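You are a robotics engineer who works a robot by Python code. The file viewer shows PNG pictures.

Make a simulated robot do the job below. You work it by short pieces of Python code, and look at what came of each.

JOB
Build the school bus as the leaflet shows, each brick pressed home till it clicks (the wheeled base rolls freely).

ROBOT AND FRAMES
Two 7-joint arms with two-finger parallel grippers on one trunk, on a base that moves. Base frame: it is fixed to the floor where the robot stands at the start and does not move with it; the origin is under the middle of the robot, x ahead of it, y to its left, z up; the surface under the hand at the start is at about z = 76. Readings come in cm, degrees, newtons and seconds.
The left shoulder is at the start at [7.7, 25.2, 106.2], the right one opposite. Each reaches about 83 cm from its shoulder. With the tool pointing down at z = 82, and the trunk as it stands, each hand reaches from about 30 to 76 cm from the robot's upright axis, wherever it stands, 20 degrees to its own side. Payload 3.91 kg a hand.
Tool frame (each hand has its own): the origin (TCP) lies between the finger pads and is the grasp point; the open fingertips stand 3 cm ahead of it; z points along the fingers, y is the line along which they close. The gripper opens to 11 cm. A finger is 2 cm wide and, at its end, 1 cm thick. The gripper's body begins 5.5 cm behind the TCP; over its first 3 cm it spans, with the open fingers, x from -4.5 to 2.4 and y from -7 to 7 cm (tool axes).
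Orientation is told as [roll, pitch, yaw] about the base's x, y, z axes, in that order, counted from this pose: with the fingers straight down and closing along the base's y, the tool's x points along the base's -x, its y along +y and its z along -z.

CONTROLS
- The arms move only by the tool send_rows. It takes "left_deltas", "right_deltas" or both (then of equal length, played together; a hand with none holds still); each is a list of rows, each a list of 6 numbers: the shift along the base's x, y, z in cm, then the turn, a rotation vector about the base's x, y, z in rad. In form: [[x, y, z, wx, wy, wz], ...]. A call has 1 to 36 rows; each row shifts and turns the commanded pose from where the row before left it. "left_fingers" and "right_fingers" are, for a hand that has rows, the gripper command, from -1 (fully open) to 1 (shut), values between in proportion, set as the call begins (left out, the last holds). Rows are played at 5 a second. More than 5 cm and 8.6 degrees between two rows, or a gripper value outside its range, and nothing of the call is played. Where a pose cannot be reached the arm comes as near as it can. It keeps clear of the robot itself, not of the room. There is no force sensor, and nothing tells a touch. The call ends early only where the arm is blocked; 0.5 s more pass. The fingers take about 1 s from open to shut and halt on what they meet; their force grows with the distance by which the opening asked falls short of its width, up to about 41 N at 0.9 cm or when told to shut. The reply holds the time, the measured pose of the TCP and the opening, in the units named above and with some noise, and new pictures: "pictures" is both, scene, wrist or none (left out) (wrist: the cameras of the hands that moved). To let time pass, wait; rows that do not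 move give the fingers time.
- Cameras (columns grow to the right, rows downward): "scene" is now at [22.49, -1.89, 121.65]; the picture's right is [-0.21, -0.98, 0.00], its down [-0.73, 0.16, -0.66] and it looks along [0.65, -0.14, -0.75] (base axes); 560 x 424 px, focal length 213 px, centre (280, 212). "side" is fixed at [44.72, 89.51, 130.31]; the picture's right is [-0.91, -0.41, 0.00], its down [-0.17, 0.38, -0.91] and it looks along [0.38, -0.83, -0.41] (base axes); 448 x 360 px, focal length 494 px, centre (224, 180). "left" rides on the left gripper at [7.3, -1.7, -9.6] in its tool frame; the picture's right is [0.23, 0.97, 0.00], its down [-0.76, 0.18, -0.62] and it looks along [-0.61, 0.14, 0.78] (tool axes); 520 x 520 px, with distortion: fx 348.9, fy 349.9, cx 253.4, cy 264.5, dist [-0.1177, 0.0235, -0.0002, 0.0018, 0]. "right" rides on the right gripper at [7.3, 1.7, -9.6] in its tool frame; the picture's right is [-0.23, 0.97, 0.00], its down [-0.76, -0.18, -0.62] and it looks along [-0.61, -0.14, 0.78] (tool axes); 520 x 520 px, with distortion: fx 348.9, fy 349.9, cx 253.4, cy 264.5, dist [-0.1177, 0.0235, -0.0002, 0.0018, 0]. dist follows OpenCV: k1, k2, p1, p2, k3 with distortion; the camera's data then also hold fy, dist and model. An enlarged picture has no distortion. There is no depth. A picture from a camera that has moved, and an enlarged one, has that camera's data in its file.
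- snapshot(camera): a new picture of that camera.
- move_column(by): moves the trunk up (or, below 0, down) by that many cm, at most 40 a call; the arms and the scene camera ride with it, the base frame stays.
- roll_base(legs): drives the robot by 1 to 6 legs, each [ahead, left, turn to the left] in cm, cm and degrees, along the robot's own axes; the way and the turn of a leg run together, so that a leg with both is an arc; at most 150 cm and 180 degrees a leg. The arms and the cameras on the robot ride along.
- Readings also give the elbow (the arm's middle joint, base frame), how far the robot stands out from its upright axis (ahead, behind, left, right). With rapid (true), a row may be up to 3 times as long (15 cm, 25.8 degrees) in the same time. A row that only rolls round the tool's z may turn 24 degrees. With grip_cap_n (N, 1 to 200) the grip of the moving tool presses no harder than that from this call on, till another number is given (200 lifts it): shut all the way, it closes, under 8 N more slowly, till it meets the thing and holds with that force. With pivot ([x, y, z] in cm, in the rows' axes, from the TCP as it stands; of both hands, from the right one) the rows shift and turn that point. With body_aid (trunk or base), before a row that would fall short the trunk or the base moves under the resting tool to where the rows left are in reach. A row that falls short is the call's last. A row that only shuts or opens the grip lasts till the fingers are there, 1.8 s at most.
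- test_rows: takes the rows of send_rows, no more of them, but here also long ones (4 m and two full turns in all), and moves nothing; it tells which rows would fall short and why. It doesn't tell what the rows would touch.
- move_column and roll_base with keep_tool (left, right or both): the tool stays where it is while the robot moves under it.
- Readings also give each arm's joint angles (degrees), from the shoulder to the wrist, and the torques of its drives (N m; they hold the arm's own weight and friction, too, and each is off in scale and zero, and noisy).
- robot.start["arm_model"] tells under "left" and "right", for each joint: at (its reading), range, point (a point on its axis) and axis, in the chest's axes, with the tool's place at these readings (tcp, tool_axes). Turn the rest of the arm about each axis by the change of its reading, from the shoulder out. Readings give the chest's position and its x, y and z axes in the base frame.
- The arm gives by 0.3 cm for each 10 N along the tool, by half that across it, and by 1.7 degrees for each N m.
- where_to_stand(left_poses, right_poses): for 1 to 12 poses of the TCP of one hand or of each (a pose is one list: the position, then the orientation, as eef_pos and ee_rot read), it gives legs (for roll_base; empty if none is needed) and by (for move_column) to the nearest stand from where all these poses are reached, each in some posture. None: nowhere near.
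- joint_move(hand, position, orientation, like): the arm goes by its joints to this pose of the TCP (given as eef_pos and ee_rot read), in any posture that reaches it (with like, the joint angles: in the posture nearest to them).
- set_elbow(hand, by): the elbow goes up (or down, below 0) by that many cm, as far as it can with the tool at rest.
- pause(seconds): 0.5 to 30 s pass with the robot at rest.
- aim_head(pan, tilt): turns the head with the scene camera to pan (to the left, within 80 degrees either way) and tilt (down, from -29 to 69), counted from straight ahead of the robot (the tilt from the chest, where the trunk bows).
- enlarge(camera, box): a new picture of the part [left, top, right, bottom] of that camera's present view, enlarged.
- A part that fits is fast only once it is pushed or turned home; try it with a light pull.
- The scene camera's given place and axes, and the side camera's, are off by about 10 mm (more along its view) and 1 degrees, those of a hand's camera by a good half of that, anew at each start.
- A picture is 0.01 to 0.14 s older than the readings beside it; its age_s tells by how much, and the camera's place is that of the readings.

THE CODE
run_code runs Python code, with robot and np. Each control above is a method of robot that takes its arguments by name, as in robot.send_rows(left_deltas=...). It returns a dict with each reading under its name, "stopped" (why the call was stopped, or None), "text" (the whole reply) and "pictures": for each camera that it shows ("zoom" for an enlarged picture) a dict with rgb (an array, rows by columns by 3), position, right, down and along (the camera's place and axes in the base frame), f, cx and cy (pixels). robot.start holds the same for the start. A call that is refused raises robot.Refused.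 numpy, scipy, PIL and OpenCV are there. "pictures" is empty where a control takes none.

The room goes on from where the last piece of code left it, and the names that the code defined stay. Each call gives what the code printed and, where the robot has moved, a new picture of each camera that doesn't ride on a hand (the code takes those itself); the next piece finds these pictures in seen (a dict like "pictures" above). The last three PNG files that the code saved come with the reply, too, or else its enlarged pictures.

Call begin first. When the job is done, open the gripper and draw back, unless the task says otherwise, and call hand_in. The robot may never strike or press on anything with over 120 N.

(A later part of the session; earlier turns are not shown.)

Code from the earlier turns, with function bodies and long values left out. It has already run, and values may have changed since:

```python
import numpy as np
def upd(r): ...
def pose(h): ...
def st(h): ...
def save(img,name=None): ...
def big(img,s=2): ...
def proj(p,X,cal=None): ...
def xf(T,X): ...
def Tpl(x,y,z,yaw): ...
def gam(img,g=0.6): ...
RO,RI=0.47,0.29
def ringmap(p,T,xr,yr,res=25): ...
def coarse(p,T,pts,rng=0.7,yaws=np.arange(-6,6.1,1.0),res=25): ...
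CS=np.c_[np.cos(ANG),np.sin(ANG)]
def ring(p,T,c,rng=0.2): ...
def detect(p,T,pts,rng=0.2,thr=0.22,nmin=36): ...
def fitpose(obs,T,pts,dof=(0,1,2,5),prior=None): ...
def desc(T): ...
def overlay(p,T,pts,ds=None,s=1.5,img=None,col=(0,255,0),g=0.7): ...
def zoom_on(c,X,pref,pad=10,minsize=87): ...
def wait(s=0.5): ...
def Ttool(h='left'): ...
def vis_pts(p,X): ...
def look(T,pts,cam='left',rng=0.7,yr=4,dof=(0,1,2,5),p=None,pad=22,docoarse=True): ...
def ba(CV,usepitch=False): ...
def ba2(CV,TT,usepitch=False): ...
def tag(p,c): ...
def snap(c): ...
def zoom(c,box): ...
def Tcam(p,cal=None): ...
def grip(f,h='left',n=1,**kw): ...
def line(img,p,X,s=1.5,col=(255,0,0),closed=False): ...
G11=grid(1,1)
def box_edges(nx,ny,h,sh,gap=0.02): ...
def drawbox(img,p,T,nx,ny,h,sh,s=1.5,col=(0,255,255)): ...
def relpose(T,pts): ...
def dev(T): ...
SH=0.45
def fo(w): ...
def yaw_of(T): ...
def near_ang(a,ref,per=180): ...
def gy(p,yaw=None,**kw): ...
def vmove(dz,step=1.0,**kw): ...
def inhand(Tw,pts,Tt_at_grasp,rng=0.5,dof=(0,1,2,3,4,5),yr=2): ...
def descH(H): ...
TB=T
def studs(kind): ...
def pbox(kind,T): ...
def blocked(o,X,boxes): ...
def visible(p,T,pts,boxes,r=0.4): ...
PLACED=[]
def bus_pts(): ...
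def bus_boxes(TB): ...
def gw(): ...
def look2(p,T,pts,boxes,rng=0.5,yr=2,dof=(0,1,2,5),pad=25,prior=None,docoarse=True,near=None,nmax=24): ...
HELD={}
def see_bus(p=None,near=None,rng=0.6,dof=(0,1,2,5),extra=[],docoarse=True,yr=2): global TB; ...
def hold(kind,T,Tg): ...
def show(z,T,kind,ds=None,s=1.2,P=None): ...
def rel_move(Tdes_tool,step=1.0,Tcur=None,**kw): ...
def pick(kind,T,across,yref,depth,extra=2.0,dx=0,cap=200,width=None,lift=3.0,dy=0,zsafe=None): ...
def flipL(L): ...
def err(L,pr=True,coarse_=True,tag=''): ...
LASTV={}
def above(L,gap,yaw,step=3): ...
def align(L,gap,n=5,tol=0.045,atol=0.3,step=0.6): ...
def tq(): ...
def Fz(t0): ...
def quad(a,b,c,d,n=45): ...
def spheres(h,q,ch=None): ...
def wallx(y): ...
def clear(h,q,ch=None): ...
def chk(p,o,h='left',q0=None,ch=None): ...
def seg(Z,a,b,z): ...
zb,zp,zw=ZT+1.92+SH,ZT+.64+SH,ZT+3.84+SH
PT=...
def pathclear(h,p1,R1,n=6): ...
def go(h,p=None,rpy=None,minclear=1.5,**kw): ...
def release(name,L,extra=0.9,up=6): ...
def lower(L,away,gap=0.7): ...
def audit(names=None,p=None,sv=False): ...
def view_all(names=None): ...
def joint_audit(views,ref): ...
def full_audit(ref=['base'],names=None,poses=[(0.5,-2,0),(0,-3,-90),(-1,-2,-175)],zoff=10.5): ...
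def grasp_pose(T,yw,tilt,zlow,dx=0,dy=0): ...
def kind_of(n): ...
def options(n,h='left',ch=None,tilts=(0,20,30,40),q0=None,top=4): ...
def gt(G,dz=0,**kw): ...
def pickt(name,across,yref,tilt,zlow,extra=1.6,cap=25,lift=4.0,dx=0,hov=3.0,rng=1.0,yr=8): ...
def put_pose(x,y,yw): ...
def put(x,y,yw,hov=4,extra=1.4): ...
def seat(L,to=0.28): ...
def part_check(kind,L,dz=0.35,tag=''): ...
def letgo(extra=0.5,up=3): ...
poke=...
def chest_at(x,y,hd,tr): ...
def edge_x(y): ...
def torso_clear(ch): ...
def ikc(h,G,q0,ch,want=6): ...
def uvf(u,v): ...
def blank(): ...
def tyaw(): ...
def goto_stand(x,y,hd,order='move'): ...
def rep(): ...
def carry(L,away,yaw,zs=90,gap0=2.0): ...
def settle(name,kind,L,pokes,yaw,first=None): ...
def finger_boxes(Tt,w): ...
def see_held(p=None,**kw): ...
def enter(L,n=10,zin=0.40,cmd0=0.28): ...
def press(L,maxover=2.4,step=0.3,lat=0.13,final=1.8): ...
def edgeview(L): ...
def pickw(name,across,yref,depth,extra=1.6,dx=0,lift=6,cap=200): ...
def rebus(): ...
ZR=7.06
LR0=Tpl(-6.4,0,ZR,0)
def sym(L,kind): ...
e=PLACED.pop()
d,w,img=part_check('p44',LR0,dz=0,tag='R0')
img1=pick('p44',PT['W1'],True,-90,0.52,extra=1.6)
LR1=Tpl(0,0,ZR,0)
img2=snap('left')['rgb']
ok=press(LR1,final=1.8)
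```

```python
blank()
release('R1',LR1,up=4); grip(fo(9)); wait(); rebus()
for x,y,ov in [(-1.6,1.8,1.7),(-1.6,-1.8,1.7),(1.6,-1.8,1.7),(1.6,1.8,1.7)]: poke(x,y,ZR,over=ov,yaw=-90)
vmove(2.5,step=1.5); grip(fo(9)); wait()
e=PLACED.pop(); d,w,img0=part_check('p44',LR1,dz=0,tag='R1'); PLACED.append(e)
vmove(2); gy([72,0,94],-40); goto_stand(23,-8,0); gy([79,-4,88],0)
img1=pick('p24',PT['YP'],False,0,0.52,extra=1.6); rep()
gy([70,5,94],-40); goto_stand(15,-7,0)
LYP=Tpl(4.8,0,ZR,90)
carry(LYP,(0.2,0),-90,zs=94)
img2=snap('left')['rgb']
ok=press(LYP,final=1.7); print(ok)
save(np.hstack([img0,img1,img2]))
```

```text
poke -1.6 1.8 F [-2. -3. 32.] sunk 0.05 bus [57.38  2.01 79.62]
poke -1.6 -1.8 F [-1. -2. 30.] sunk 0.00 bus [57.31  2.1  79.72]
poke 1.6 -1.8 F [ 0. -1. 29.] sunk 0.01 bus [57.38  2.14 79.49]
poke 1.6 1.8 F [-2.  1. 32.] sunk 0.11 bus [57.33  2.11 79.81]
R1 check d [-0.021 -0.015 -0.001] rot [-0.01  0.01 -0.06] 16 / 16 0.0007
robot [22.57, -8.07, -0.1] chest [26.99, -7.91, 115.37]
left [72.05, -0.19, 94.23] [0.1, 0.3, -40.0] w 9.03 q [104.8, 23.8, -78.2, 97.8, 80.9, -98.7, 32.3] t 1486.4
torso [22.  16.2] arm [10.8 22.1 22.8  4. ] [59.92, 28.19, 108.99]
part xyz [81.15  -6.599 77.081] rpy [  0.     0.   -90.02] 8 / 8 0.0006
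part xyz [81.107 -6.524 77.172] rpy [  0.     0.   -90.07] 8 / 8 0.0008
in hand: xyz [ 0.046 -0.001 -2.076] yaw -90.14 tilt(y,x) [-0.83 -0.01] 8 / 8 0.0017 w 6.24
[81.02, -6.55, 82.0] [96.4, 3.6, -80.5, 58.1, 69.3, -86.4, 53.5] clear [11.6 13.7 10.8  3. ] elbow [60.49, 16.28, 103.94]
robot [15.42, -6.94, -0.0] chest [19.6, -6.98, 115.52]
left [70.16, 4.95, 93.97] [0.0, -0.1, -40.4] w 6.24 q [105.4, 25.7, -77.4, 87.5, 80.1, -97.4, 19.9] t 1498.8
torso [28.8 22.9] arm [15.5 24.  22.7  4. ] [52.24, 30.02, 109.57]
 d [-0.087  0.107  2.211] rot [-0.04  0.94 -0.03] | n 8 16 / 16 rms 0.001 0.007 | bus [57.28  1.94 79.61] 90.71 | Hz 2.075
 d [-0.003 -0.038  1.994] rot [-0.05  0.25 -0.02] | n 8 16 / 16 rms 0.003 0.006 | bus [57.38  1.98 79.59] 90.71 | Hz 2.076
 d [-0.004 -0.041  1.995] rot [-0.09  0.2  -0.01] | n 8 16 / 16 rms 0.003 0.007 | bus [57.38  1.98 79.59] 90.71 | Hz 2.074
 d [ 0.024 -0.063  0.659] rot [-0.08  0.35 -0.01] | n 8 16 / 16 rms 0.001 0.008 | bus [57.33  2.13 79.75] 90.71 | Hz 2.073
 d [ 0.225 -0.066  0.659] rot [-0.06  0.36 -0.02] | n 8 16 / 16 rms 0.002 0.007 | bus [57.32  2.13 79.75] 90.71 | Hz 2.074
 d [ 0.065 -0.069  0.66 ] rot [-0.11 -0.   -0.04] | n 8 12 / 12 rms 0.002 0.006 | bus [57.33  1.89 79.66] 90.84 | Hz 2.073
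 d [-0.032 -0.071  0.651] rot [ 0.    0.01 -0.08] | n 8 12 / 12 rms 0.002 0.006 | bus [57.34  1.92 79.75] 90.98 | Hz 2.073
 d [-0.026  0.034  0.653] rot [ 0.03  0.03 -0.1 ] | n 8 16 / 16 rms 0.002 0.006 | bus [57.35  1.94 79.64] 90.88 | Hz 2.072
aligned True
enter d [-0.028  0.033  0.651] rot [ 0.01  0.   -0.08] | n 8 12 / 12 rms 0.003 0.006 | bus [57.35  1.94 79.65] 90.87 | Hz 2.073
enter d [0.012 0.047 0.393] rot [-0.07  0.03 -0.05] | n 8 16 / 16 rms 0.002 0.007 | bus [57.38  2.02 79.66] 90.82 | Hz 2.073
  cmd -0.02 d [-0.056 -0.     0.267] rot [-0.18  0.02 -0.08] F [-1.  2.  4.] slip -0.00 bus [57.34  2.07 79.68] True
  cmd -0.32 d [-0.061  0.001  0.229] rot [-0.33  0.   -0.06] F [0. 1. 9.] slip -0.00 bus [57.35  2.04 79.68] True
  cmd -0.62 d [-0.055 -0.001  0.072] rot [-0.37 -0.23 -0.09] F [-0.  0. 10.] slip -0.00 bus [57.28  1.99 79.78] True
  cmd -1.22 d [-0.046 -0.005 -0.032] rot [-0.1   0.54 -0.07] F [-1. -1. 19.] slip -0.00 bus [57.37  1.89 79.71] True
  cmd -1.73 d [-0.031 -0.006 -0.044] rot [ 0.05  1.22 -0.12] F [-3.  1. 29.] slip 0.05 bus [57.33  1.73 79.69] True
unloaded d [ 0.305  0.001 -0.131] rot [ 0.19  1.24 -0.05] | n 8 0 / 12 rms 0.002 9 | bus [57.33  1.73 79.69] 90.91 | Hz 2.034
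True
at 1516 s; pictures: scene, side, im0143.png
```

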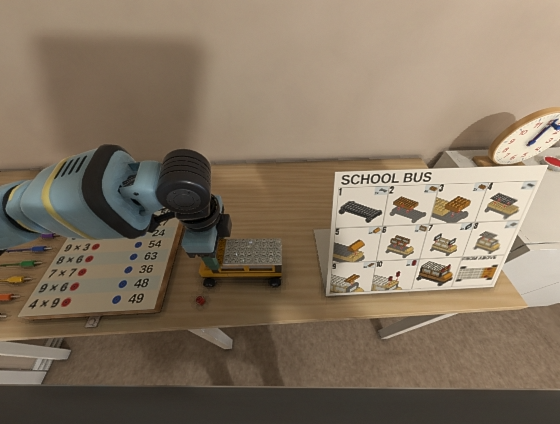

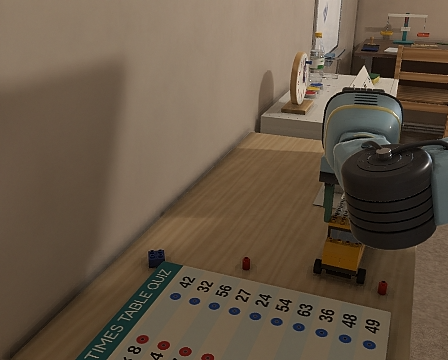

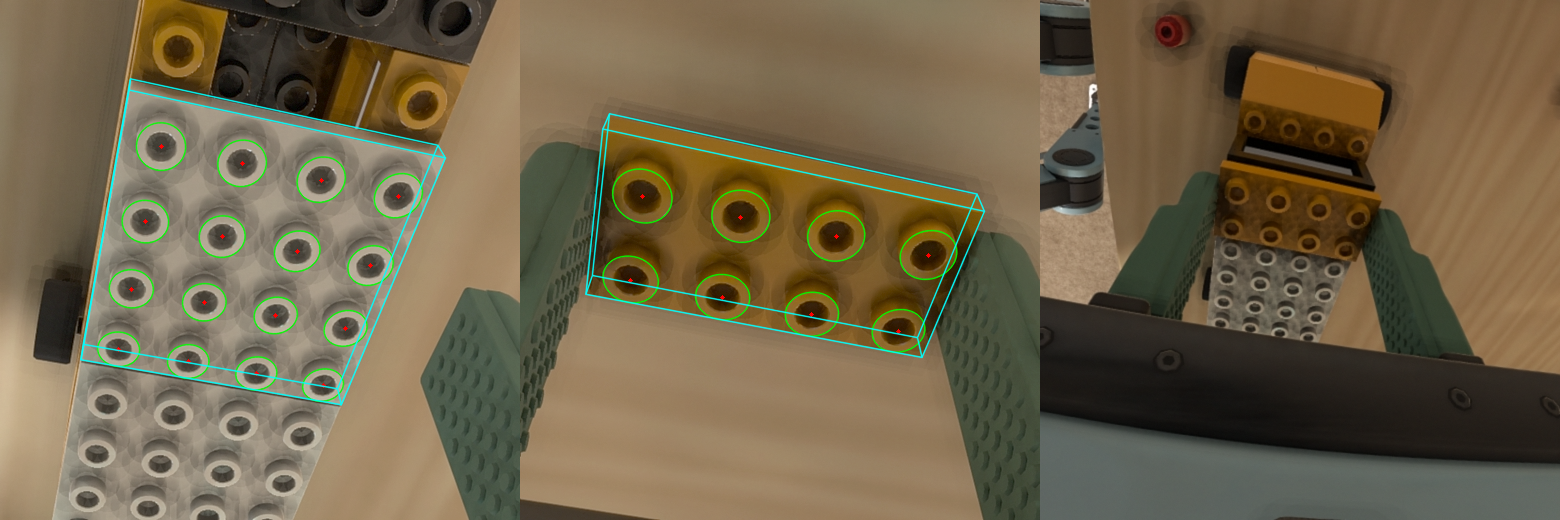

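```python
blank()
release('YP',LYP,up=4); grip(fo(9)); wait(); print(desc(rebus()))
for x,y,ov in [(4.9,1.8,1.7),(4.9,-1.8,1.7)]: poke(x,y,ZR,over=ov,yaw=-90)
vmove(2.5,step=1.5); grip(fo(9)); wait()
e=PLACED.pop(); d,w,img0=part_check('p24',LYP,dz=0,tag='YP'); PLACED.append(e)
vmove(2)
full_audit(ref=['R0'],names=['R0','R1','YP','SL'],poses=[(1,1,0),(0,3,-90),(0,1,-175)],zoff=16)
gy([66,12,94],-60); gy([73,14,86],0,fingers=fo(7)); wait()
p=snap('left'); T,z,ds,rms,P=look2(p,Tpl(74.5,14.7,zb,0),G11,[],rng=1.2,yr=0,dof=(0,1),pad=60); print(desc(T),len(ds),rms)
save(np.hstack([img0,show(z,T,'red',ds,s=1)]))
```

```text
xyz [57.467  2.028 79.729] rpy [ 0.    0.   90.96]
poke 4.9 1.8 F [-4.  1. 31.] sunk 0.14 bus [57.27  2.02 79.73]
poke 4.9 -1.8 F [-6. -0. 31.] sunk 0.08 bus [57.49  1.99 79.68]
YP check d [-0.018 -0.009 -0.015] rot [0.08 0.28 0.01] 8 / 8 0.0006
rms 0.0040
R1 d [ 0.    -0.002  0.007] rot [-0.06 -0.08 -0.04] corner z [ 0.006 -0.001  0.015  0.008]
YP d [0.006 0.    0.008] rot [ 0.24 -0.1   0.03] corner z [-0.005  0.009  0.006  0.02 ]
SL d [ 0.03   0.011 -0.008] rot [-0.41 -0.09 -0.22] corner z [-0.002 -0.025  0.008 -0.015]
xyz [74.168 14.409 78.42 ] rpy [0. 0. 0.] 1 2.345956449926513e-09
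at 1554 s; pictures: scene, side, im0145.png
```

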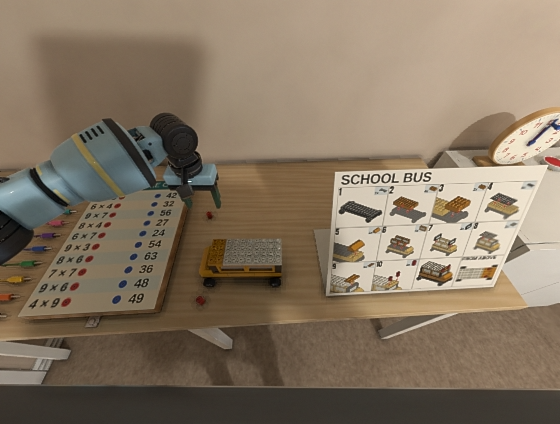

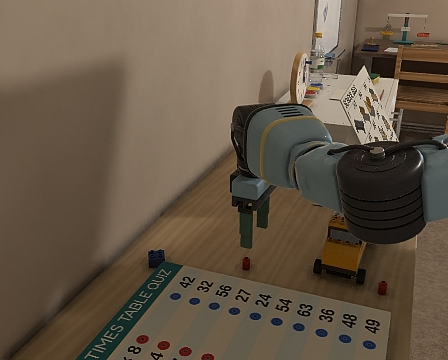

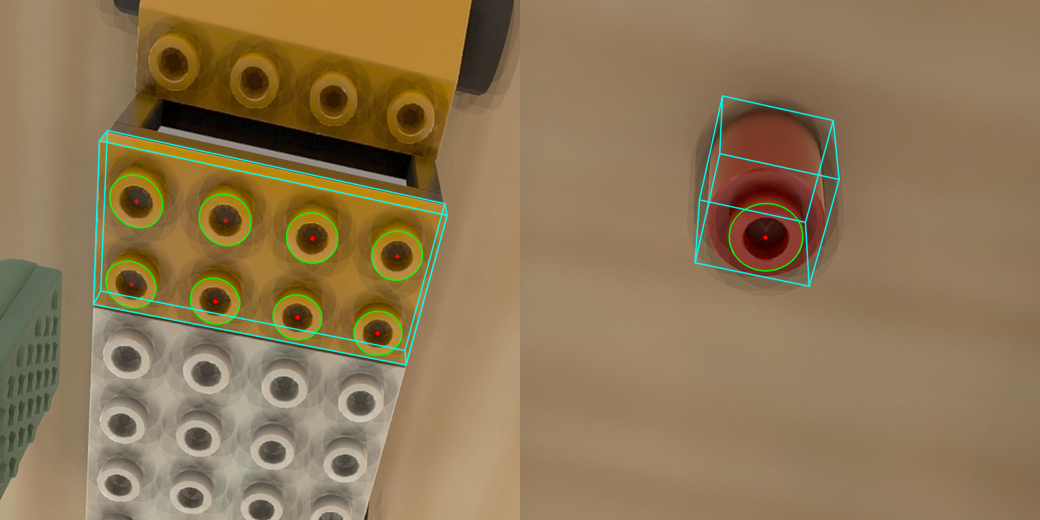

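```python
blank()
def pickred(xy,yw):
    HELD.clear(); T=Tpl(xy[0],xy[1],zb-0.01,yw)
    def G(z): return grasp_pose(T,yw,0,z)
    gt(G(zb+3),fingers=fo(7)); wait(); est=[]
    for it in range(3):
        T2,z,ds,rms,P=look2(snap('left'),T,G11,[],rng=[.8,.4,.3][it],yr=0,dof=(0,1),pad=60); print('red',desc(T2),len(ds),ds and np.round(ds[0][3],3))
        if len(ds)<1: save(snap('left')['rgb']); raise Exception('not found')
        T=T2
        if it==0: gt(G(zb+0.6),fingers=fo(3.4),step=1.5); wait()
        if it==1: rel_move(G(zb-SH-1.25),0.7); wait()
    grip(1,grip_cap_n=30); wait(); HELD.update(kind='red',H=np.linalg.inv(z['Tt'])@T,dof=(0,1)); print('before',descH(HELD['H']))
    vmove(4); wait(); T,z,ds,rms,P=see_held(); print(descH(HELD['H']),len(ds),ds and np.round(ds[0][3],3),'w',gw())
    img=big(gam(z['rgb'],.7),1.4)
    for zz,r_ in[(0,RO),(-SH,.78),(-SH-1.92,.78)]: line(img,z,xf(T,np.c_[CS*r_,np.full(40,zz)]),s=1.4,col=(0,255,255),closed=True)
    return img
gy([74,14,87],-90)
img=pickred((74.17,14.41),-90)
LL0=Tpl(5.6,-2.4,8.98,0)
save(img)
```

```text
red xyz [74.243 14.505 78.41 ] rpy [  0.   0. -90.] 1 [0.292 0.481]
red xyz [74.132 14.494 78.41 ] rpy [  0.   0. -90.] 1 [0.292 0.478]
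red xyz [74.254 14.602 78.41 ] rpy [  0.   0. -90.] 1 [0.295 0.482]
before in hand: xyz [-0.058 -0.009 -1.36 ] yaw 0.00 tilt(y,x) [-0.2  0.3]
in hand: xyz [-0.058 -0.009 -1.36 ] yaw -2.00 tilt(y,x) [-0.2  0.3] 1 [0.289 0.476] w 1.49
at 1565 s; pictures: scene, side, im0147.png
```

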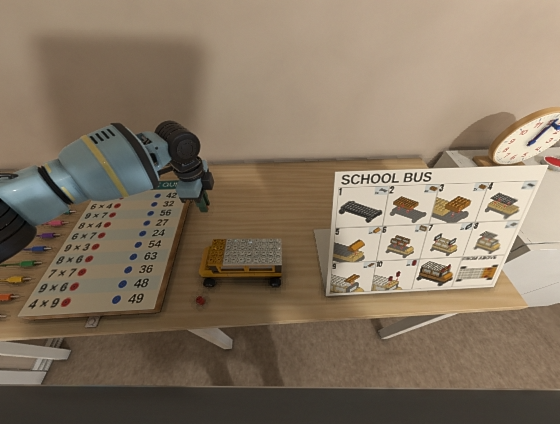

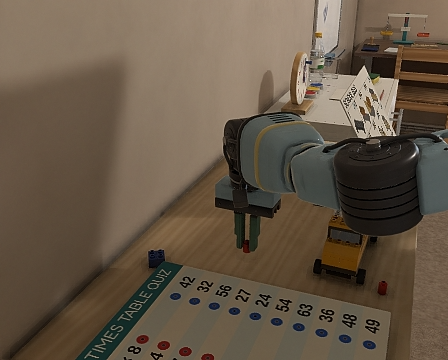

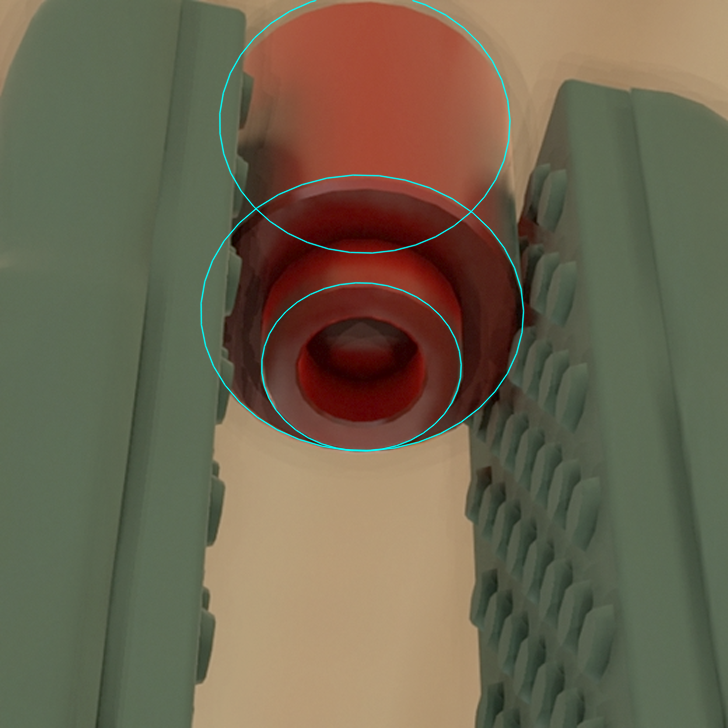

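```python
blank()
_sh2=see_held
def see_held(p=None,**kw):
    if HELD.get('kind')=='red': kw['docoarse']=False
    return _sh2(p,**kw)
carry(LL0,(0,0),-90,zs=96)
img=snap('left')['rgb']
ok=press(LL0,final=0.8,maxover=1.0,step=0.15); print(ok)
def redview(L):
    p=snap('left'); T=TB@L; z=zoom_on('left',xf(T,[[1.5,1.5,-2.4],[1.5,-1.5,-2.4],[-1,0,0]]),p,pad=10); im=gam(z['rgb'],.7)
    for zz,r_ in[(0,RO),(-SH-1.92,.78)]: line(im,z,xf(T,np.c_[CS*r_,np.full(40,zz)]),s=1,col=(0,255,255),closed=True)
    return im
save(np.hstack([img,redview(LL0)]))
```

```text
d [0.002 0.012 2.388] rot [-0.39  0.41  0.  ] | n 1 15 / 15 rms 0.0 0.005 | bus [57.38  2.   79.63] 90.87 | Hz 1.36
 d [-0.025 -0.01   1.978] rot [-0.2 -0.1 -0. ] | n 1 14 / 14 rms 0.0 0.01 | bus [57.36  2.1  79.71] 90.94 | Hz 1.36
 d [-0.024 -0.01   1.978] rot [-0.2 -0.1 -0. ] | n 1 14 / 14 rms 0.0 0.01 | bus [57.36  2.1  79.71] 90.94 | Hz 1.36
 d [ 0.037 -0.087  0.686] rot [-0.2 -0.1 -0. ] | n 1 13 / 13 rms 0.0 0.008 | bus [57.33  2.04 79.69] 90.96 | Hz 1.36
 d [ 0.037 -0.086  0.688] rot [-0.2 -0.1 -0. ] | n 1 13 / 13 rms 0.0 0.009 | bus [57.33  2.04 79.69] 90.96 | Hz 1.36
 d [0.044 0.018 0.688] rot [-0.2 -0.1 -0. ] | n 1 13 / 13 rms 0.0 0.009 | bus [57.33  2.02 79.73] 90.96 | Hz 1.36
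aligned True
enter d [0.042 0.016 0.689] rot [-0.2 -0.1 -0. ] | n 1 13 / 13 rms 0.0 0.009 | bus [57.33  2.02 79.73] 90.96 | Hz 1.36
enter d [-0.041  0.01   0.346] rot [-0.2 -0.1 -0. ] | n 1 12 / 12 rms 0.0 0.009 | bus [57.36  2.04 79.74] 90.98 | Hz 1.36
  cmd 0.13 d [-0.042  0.006  0.287] rot [-0.2 -0.1 -0. ] F [-0.  1.  1.] slip -0.00 bus [57.35  2.09 79.8 ] True
  cmd -0.02 d [-0.039  0.005  0.23 ] rot [-0.2 -0.1 -0. ] F [-0.  2.  4.] slip -0.00 bus [57.33  1.9  79.63] True
  cmd -0.17 d [-0.044  0.004  0.076] rot [-0.2  -0.09 -0.  ] F [-0.  2.  4.] slip -0.00 bus [57.32  1.94 79.67] True
  cmd -0.72 d [-0.039  0.009 -0.042] rot [-0.3   0.01 -0.  ] F [ 1. -1.  8.] slip -0.00 bus [57.42  1.8  79.68] True
unloaded d [-0.043  0.013 -0.036] rot [-0.3  -0.09 -0.  ] | n 1 12 / 12 rms 0.0 0.007 | bus [57.4   2.09 79.83] 91.24 | Hz 1.36
True
at 1580 s; pictures: scene, side, im0149.png
```

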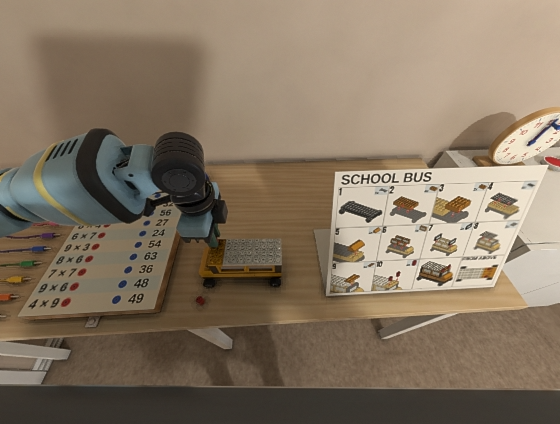

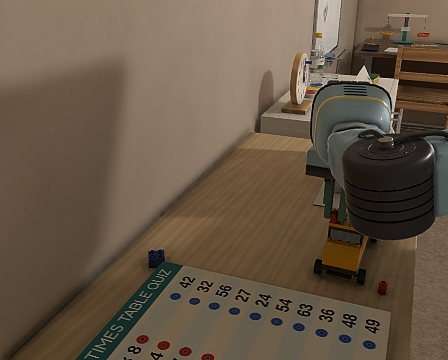

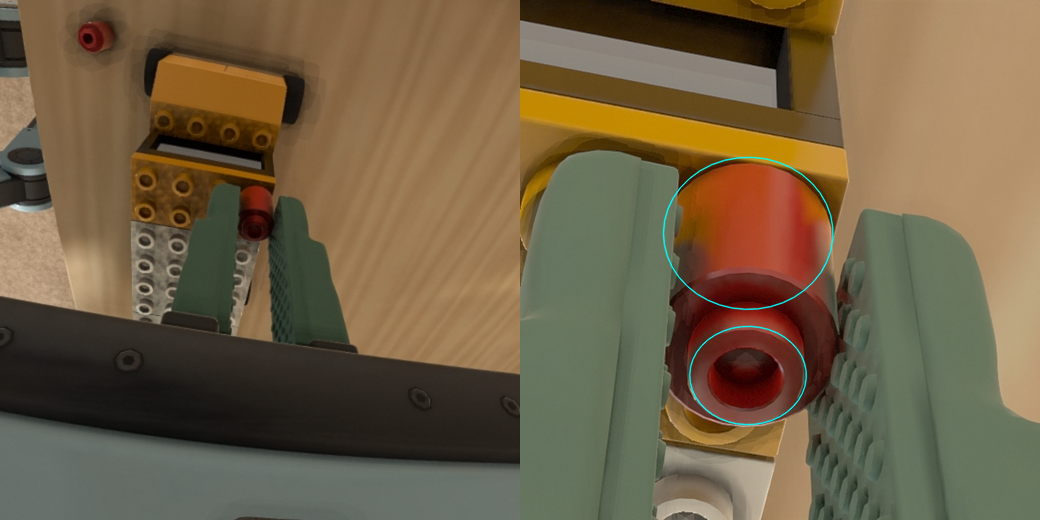

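```python
blank()
release('L0',LL0,up=5)
gy([55,13,96],-130); gy([49.3,12.5,95],-180); gy([49.2,11.7,90],-180,fingers=fo(7)); st('left')
img=pickred((49.16,11.58),-180)
save(img)
```

```text
left [49.53, 11.67, 90.15] [0.2, 0.5, -179.9] w 7.01 q [100.3, 50.8, -84.4, 136.8, 77.9, -92.4, -94.5] t 1586.4
red xyz [49.155 11.458 78.41 ] rpy [   0.    0. -180.] 1 [0.288 0.481]
red xyz [49.281 11.513 78.41 ] rpy [   0.    0. -180.] 1 [0.289 0.481]
red xyz [49.233 11.428 78.41 ] rpy [   0.    0. -180.] 0 []
Traceback (most recent call last):
  File "code108", line 5, in <module>
    img=pickred((49.16,11.58),-180)
  File "code106", line 9, in pickred
    if len(ds)<1: save(snap('left')['rgb']); raise Exception('not found')
                                             ^^^^^^^^^^^^^^^^^^^^^^^^^^^^
Exception: not found
at 1591 s; pictures: scene, side, im0151.png
```

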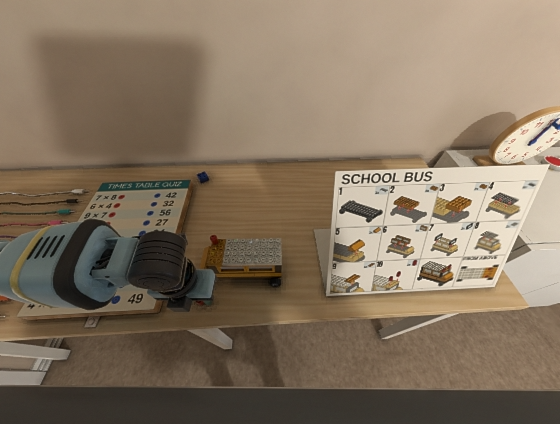

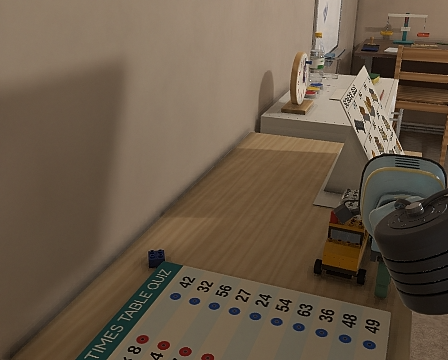

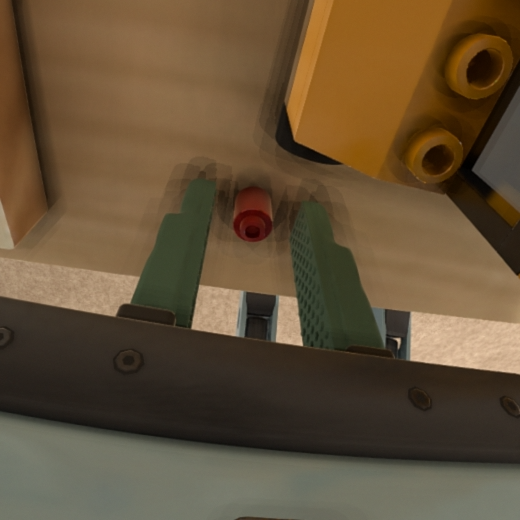

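```python
blank()
st('left'); Tt=Ttool(); T=Tpl(49.22,11.48,78.41,-180)
grip(1,grip_cap_n=30); wait(); zc=(Tt[2,3]+pose('left')[0][2])/2
H=np.linalg.inv(Tt)@T; H[:3,3]=[0,-0.005,zc-78.41]; HELD.update(kind='red',H=H,dof=(0,1))
vmove(10,step=1.5); vmove(6,step=2); gy([53,12,96],-90); wait()
T,z,ds,rms,P=see_held(); print(descH(HELD['H']),len(ds),ds and np.round(ds[0][3],3),'w',gw())
img=big(gam(z['rgb'],.7),1.4)
for zz,r_ in[(0,RO),(-SH,.78),(-SH-1.92,.78)]: line(img,z,xf(T,np.c_[CS*r_,np.full(40,zz)]),s=1.4,col=(0,255,255),closed=True)
save(img)
```

```text
left [49.22, 11.34, 79.82] [-0.2, 0.1, -180.0] w 3.34 q [88.8, 48.5, -92.3, 130.1, 61.3, -84.8, -96.4] t 1591.0
in hand: xyz [ 0.029  0.004 -1.41 ] yaw 0.00 tilt(y,x) [-0.1  0.2] 1 [0.295 0.483] w 1.43
at 1599 s; pictures: scene, side, im0153.png
```

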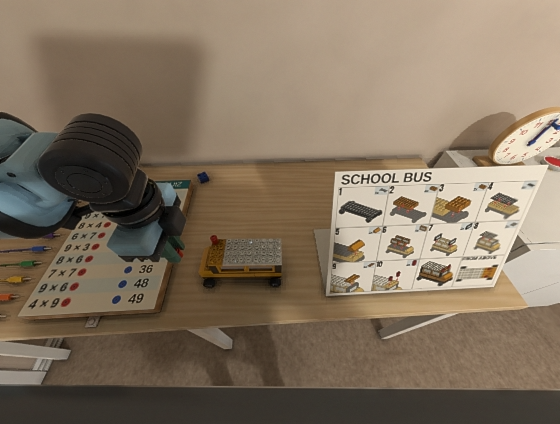

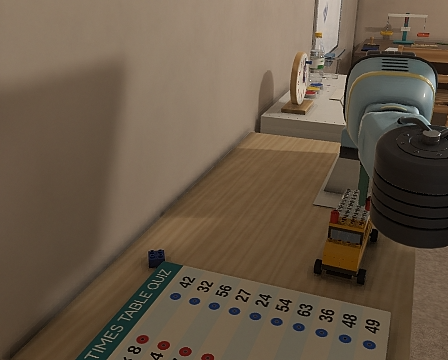

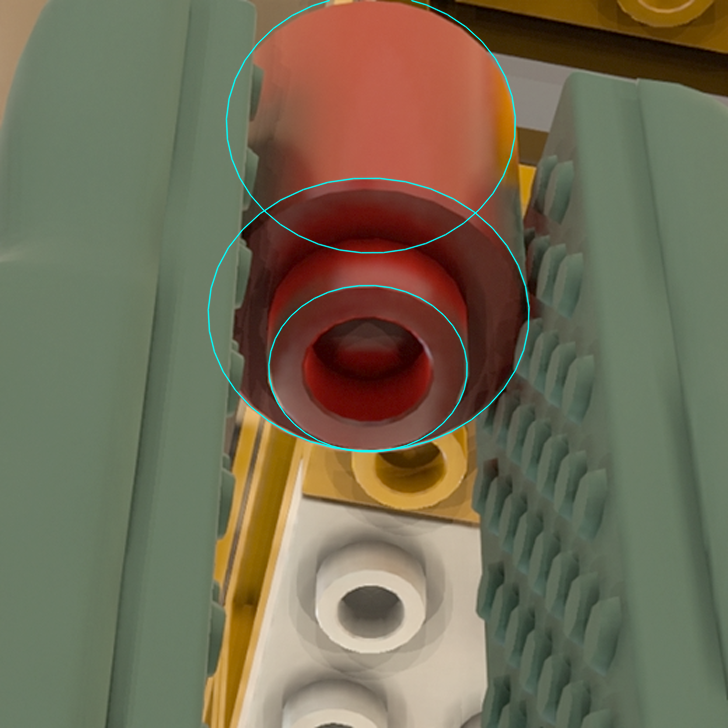

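```python
blank()
HELD['H'][2,3]=1.30; see_held(); print(descH(HELD['H']))
LL1=Tpl(5.6,2.4,8.98,0)
carry(LL1,(0,0),-90,zs=96,gap0=2.6)
img=snap('left')['rgb']
ok=press(LL1,final=0.8,maxover=1.0,step=0.15); print(ok)
save(np.hstack([img,redview(LL1)]))
```

```text
in hand: xyz [-0.042 -0.012 -1.3  ] yaw 0.00 tilt(y,x) [-0.1  0.2]
 d [0.139 0.099 3.145] rot [-0.4  -0.19 -0.  ] | n 1 11 / 11 rms 0.0 0.005 | bus [57.26  1.94 79.75] 91.1 | Hz 1.3
 d [ 0.03  -0.041  2.534] rot [ 0.3  -0.11  0.  ] | n 1 10 / 10 rms 0.0 0.007 | bus [57.32  1.96 79.79] 91.21 | Hz 1.3
 d [ 0.031 -0.04   2.539] rot [ 0.3  -0.11  0.  ] | n 1 10 / 10 rms 0.0 0.005 | bus [57.32  1.96 79.78] 91.2 | Hz 1.3
 d [-0.097  0.044  0.705] rot [ 0.2 -0.1  0. ] | n 1 9 / 9 rms 0.0 0.006 | bus [57.24  2.05 79.77] 91.21 | Hz 1.3
 d [-0.094  0.047  0.704] rot [ 0.2 -0.1  0. ] | n 1 8 / 8 rms 0.0 0.005 | bus [57.24  2.05 79.78] 91.21 | Hz 1.3
 d [-0.095  0.047  0.716] rot [ 0.1 -0.2  0. ] | n 1 8 / 8 rms 0.0 0.005 | bus [57.25  2.06 79.77] 91.13 | Hz 1.3
 d [ 0.109 -0.062  0.722] rot [ 0.2 -0.2  0. ] | n 1 8 / 8 rms 0.0 0.006 | bus [57.34  2.07 79.75] 91.06 | Hz 1.3
 d [ 0.003 -0.055  0.715] rot [ 0.1 -0.2  0. ] | n 1 8 / 8 rms 0.0 0.006 | bus [57.27  2.05 79.62] 91.11 | Hz 1.3
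aligned True
enter d [ 0.004 -0.054  0.719] rot [ 0.1 -0.2  0. ] | n 1 8 / 8 rms 0.0 0.006 | bus [57.27  2.05 79.62] 91.12 | Hz 1.3
enter d [ 0.003 -0.02   0.339] rot [ 0.1 -0.2  0. ] | n 1 7 / 7 rms 0.0 0.008 | bus [57.26  2.06 79.55] 91.1 | Hz 1.3
  cmd 0.13 d [ 0.004 -0.015  0.222] rot [ 0.1 -0.2  0. ] F [-0. -1.  0.] slip -0.00 bus [57.42  1.92 79.67] True
  cmd -0.02 d [ 0.004 -0.015  0.047] rot [ 0.1 -0.2  0. ] F [ 0. -1.  0.] slip -0.00 bus [57.27  2.19 79.78] True
  cmd -0.62 d [ 0.018 -0.01   0.045] rot [-0.1  0.  -0. ] F [ 0. -0. 11.] slip -0.00 bus [57.26  1.92 79.59] True
unloaded d [ 0.003 -0.017  0.049] rot [ 0.1 -0.2  0. ] | n 1 7 / 7 rms 0.0 0.007 | bus [57.24  2.   79.73] 91.09 | Hz 1.3
True
at 1613 s; pictures: scene, side, im0155.png
```

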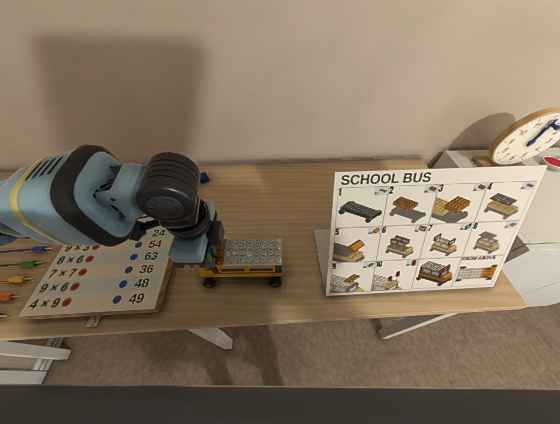

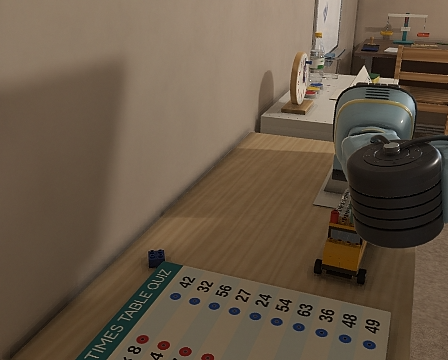

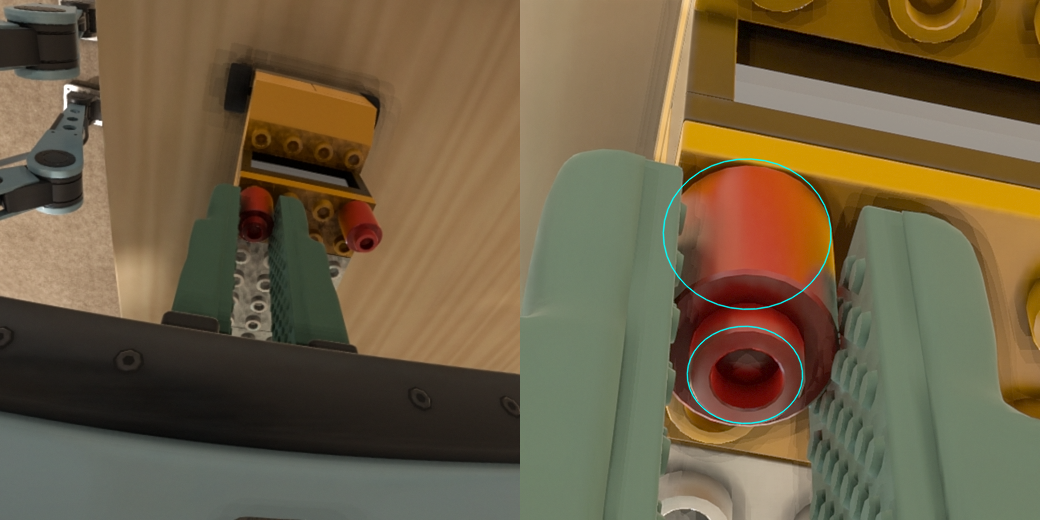

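```python
blank()
release('L1',LL1,up=4); grip(fo(9)); wait(); rebus()
poke(5.6,2.4,8.98,over=0.9,yaw=-90,relook=False); vmove(2); wait(); grip(fo(9)); wait(); rebus()
poke(5.6,-2.4,8.98,over=0.9,yaw=-90,relook=False); vmove(3,step=1.5)
full_audit(ref=['R0','R1','YP'],names=['R0','R1','YP','L0','L1'],poses=[(1,3,0),(0,4,-90),(0,3,-175)],zoff=17.5)
gy([72,10,98],-90)
ps=snap('side'); z=zoom_on('side',xf(TB,[[11,5,-3.5],[-10,-5,9],[11,-5,-3.5],[-10,5,9]]),ps,pad=10,minsize=75); save(big(z['rgb'],1.6))
```

```text
poke 5.6 2.4 F [-4. -0. 18.] sunk -0.03 bus [57.31  1.89 79.57]
poke 5.6 -2.4 F [ 2. -3.  7.] sunk 0.27 bus [57.31  1.94 79.74]
rms 0.0048
L0 d [ 0.008  0.001 -0.024] rot [ 0. -0.  0.] corner z [-0.024 -0.024 -0.024 -0.024]
L1 d [ 0.005 -0.    -0.031] rot [0. 0. 0.] corner z [-0.031 -0.031 -0.031 -0.031]
at 1648 s; pictures: scene, side, im0157.png
```

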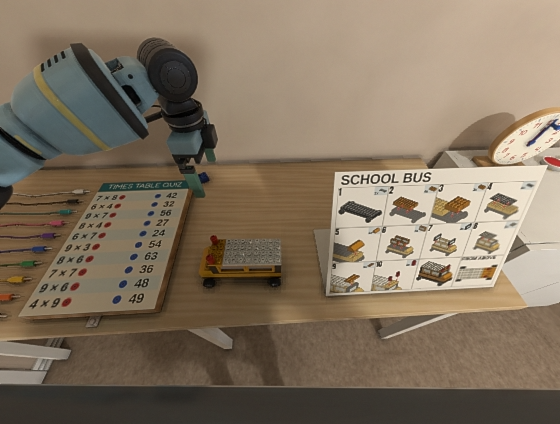

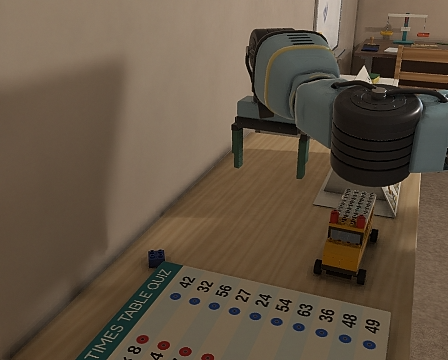

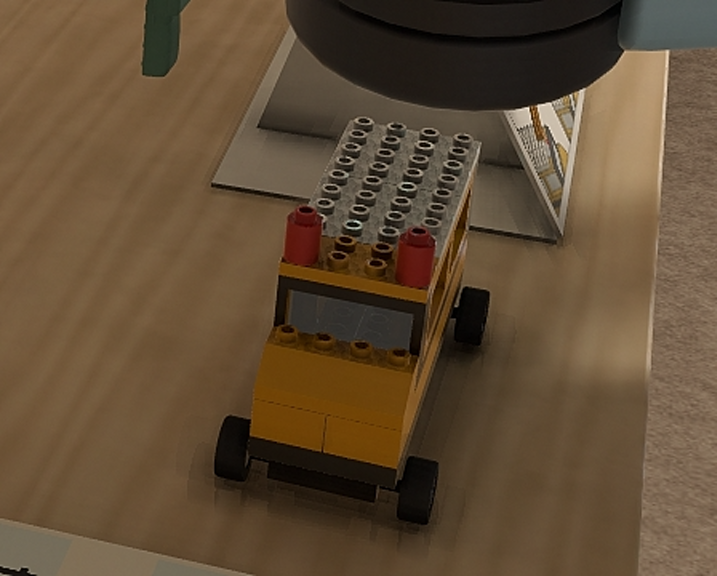

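```python
blank()
gy([74,4,94],-150); go('left',[68,2,86],[0,-15,-180],fingers=-1); wait(); rep()
p=snap('left')
CB=np.array([[a*10,b*3.3,c] for a in(1,-1) for b in(1,-1) for c in(-1.5,9)])
def two(p,side):
    out=[]
    for xr in[(-10,0.5),(-0.5,10)]:
        z=zoom_on('left',xf(TB,[[x,side*3.2,c] for x in xr for c in(-1.5,8)]),p,pad=6); out.append(big(gam(z['rgb'],.6),1.5))
    return np.hstack(out)
imgA=two(p,-1); save(imgA[::-1,::-1])
go('left',[70,8,98],[0,0,-150]); gy([60,20,99],-70); goto_stand(0,-7,0)
gy([46,8,97],0); go('left',[45,2,86],[0,-15,0]); wait(); rep()
p=snap('left'); imgB=two(p,1); save(imgB[::-1,::-1])
```

```text
[68.09, 2.12, 85.94] [100.8, 17.8, -83.7, 73.2, 88.2, -95.9, -124.3] clear [13.9 19.5 14.3  3. ] elbow [53.1, 25.3, 106.57]
robot [-0.38, -6.87, 0.1] chest [4.09, -6.93, 115.46]
left [60.02, 19.95, 98.95] [0.0, -0.2, -69.9] w 11.0 q [111.6, 37.4, -76.7, 76.0, 84.1, -99.4, -32.3] t 1660.0
torso [42.6 36.9] arm [31.5 32.8 27.6  4. ] [34.01, 36.26, 113.07]
[45.16, 1.88, 85.7] [95.8, 29.6, -86.1, 115.2, 56.8, -90.8, 84.4] clear [18.  51.9 14.2  4. ] elbow [34.52, 31.9, 104.32]
at 1664 s; pictures: scene, side, im0159.png, im0160.png
```

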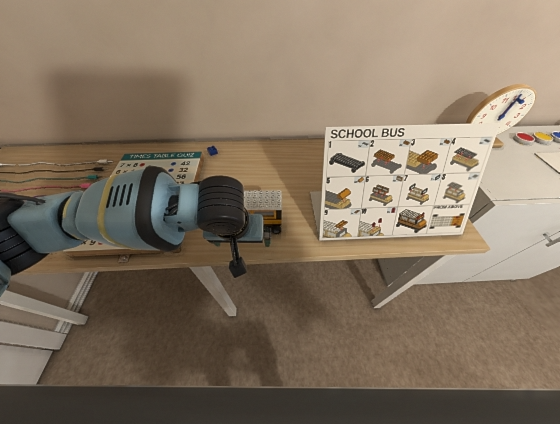

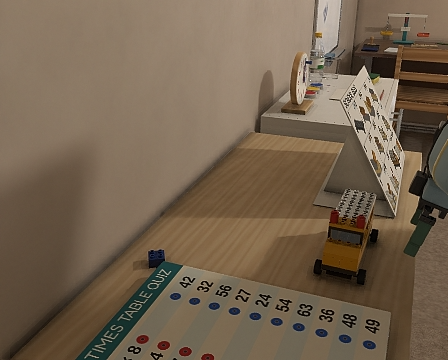

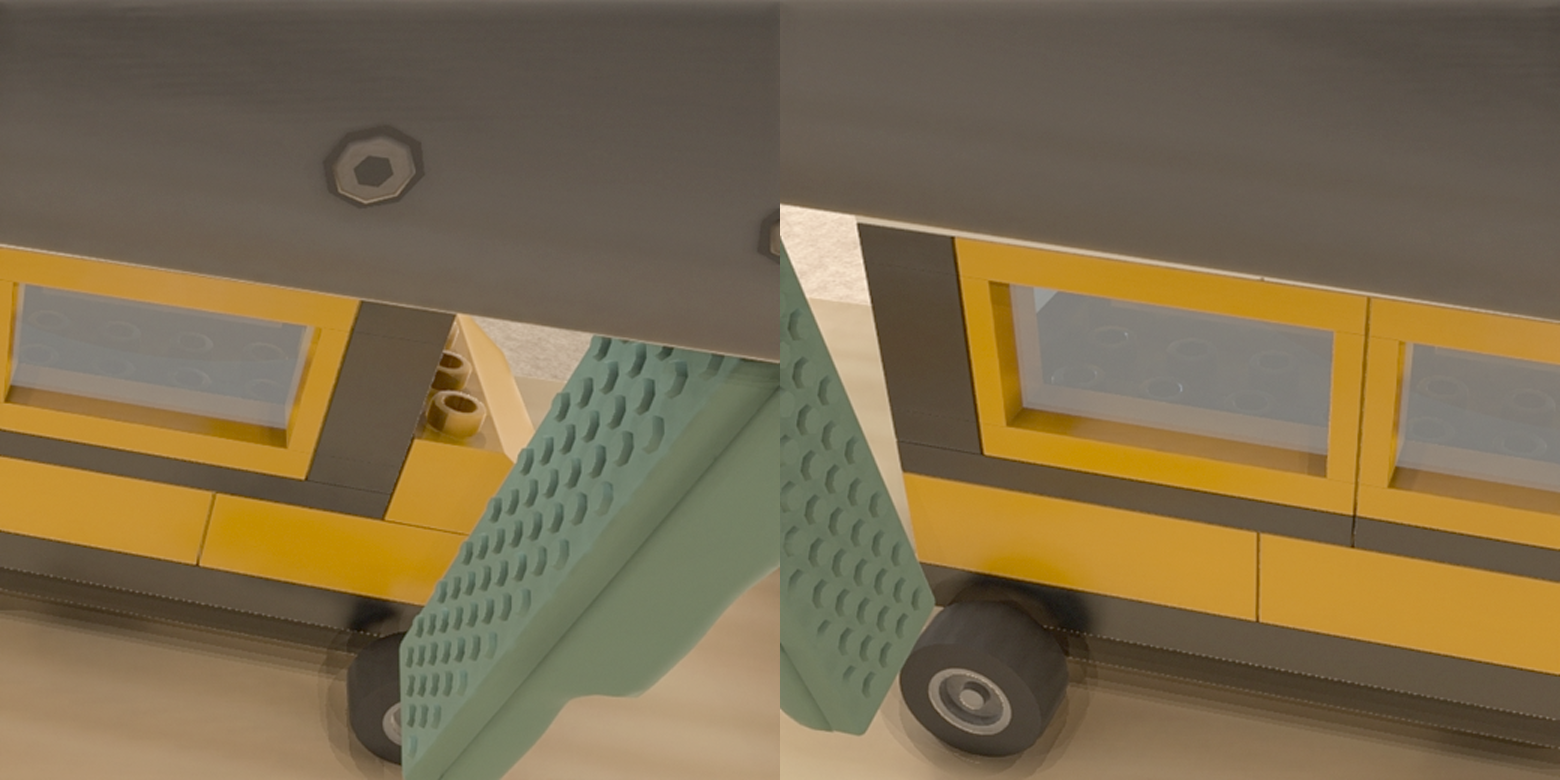

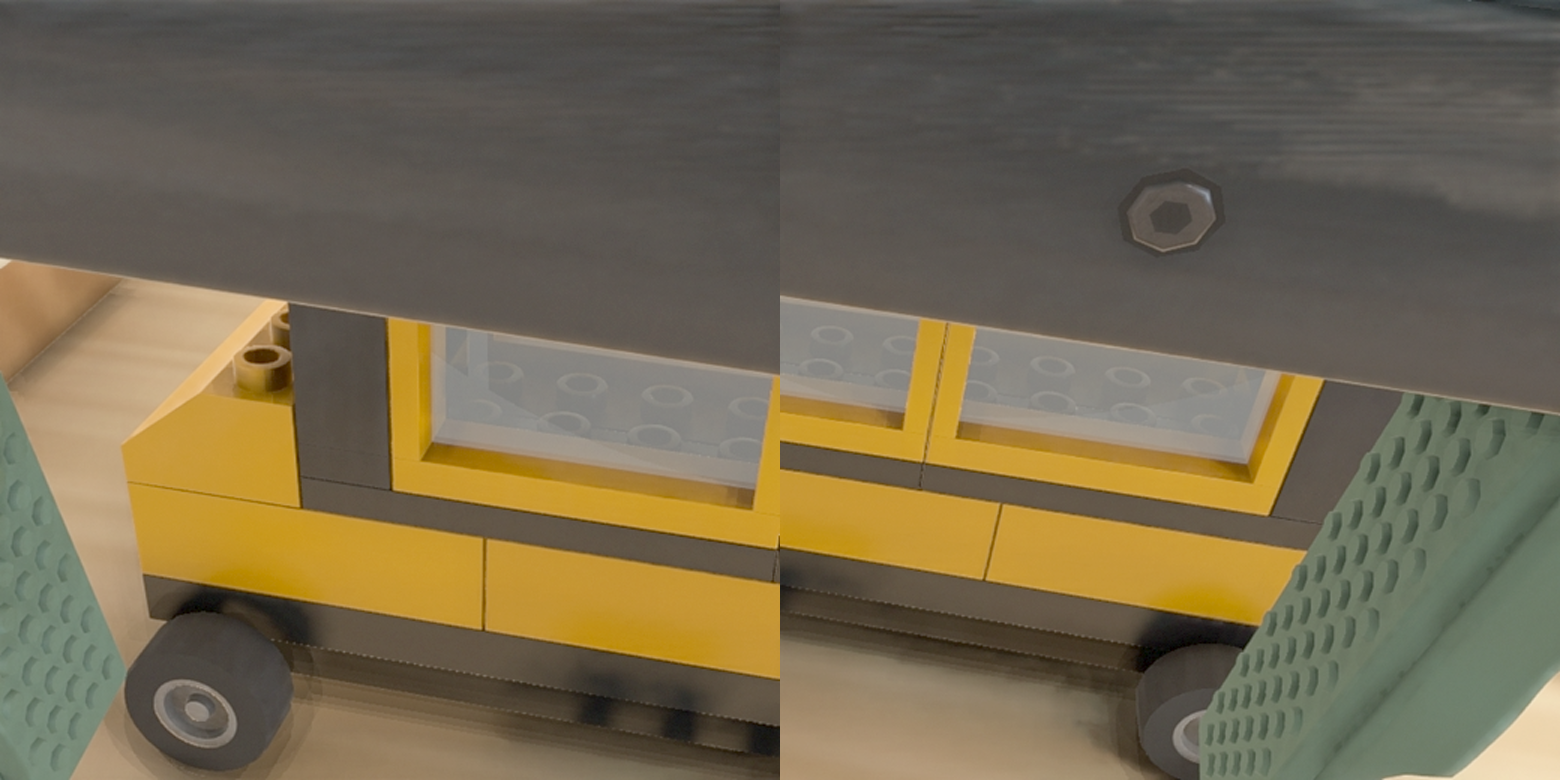

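```python
blank()
go('left',[44,3,90],[0,-22,0]); wait(); p=snap('left')
z=zoom_on('left',xf(TB,[[x,3.2,c] for x in(-10,10) for c in(-3,9.5)]),p,pad=6); save(big(gam(z['rgb'],.7),2)[::-1,::-1])
go('left',[40,12,98],[0,-5,0]); go('left',[38,32,106],[0,0,0],fingers=-1); wait(1.0); st('left'); st('right')
upd(robot.aim_head(pan=0,tilt=42)); ps=snap('scene')
z=zoom_on('scene',xf(TB,[[11,5,-3.5],[-11,-5,9],[11,-5,9],[-11,5,-3.5]]),ps,pad=6,minsize=70); save(big(z['rgb'],1.6))
for nm,X in dict(leafBL=[50.5,-18.3,76.05],leafBR=[52.9,-60.2,76.05],leafTL=[65.6,-17.3,103],blue=[90.8,20.1,78.4],quiz=[87.4,23.1,79.2]).items(): print(nm,proj(ps,X).round(0))
```

```text
left [38.03, 32.06, 106.07] [0.1, 0.2, 0.2] w 11.0 q [106.3, 78.3, -61.5, 121.9, 99.2, -107.8, 44.8] t 1669.3
right [-0.13, -54.96, 62.91] [0.0, 0.2, 0.1] w 11.04 q [-53.6, 43.3, 14.5, 112.0, 38.3, -37.4, 8.4] t 1669.3
leafBL [320. 288.]
leafBR [463. 280.]
leafTL [322. 177.]
blue [216. 194.]
quiz [206. 198.]
at 1670 s; pictures: scene, side, im0162.png, im0163.png
```

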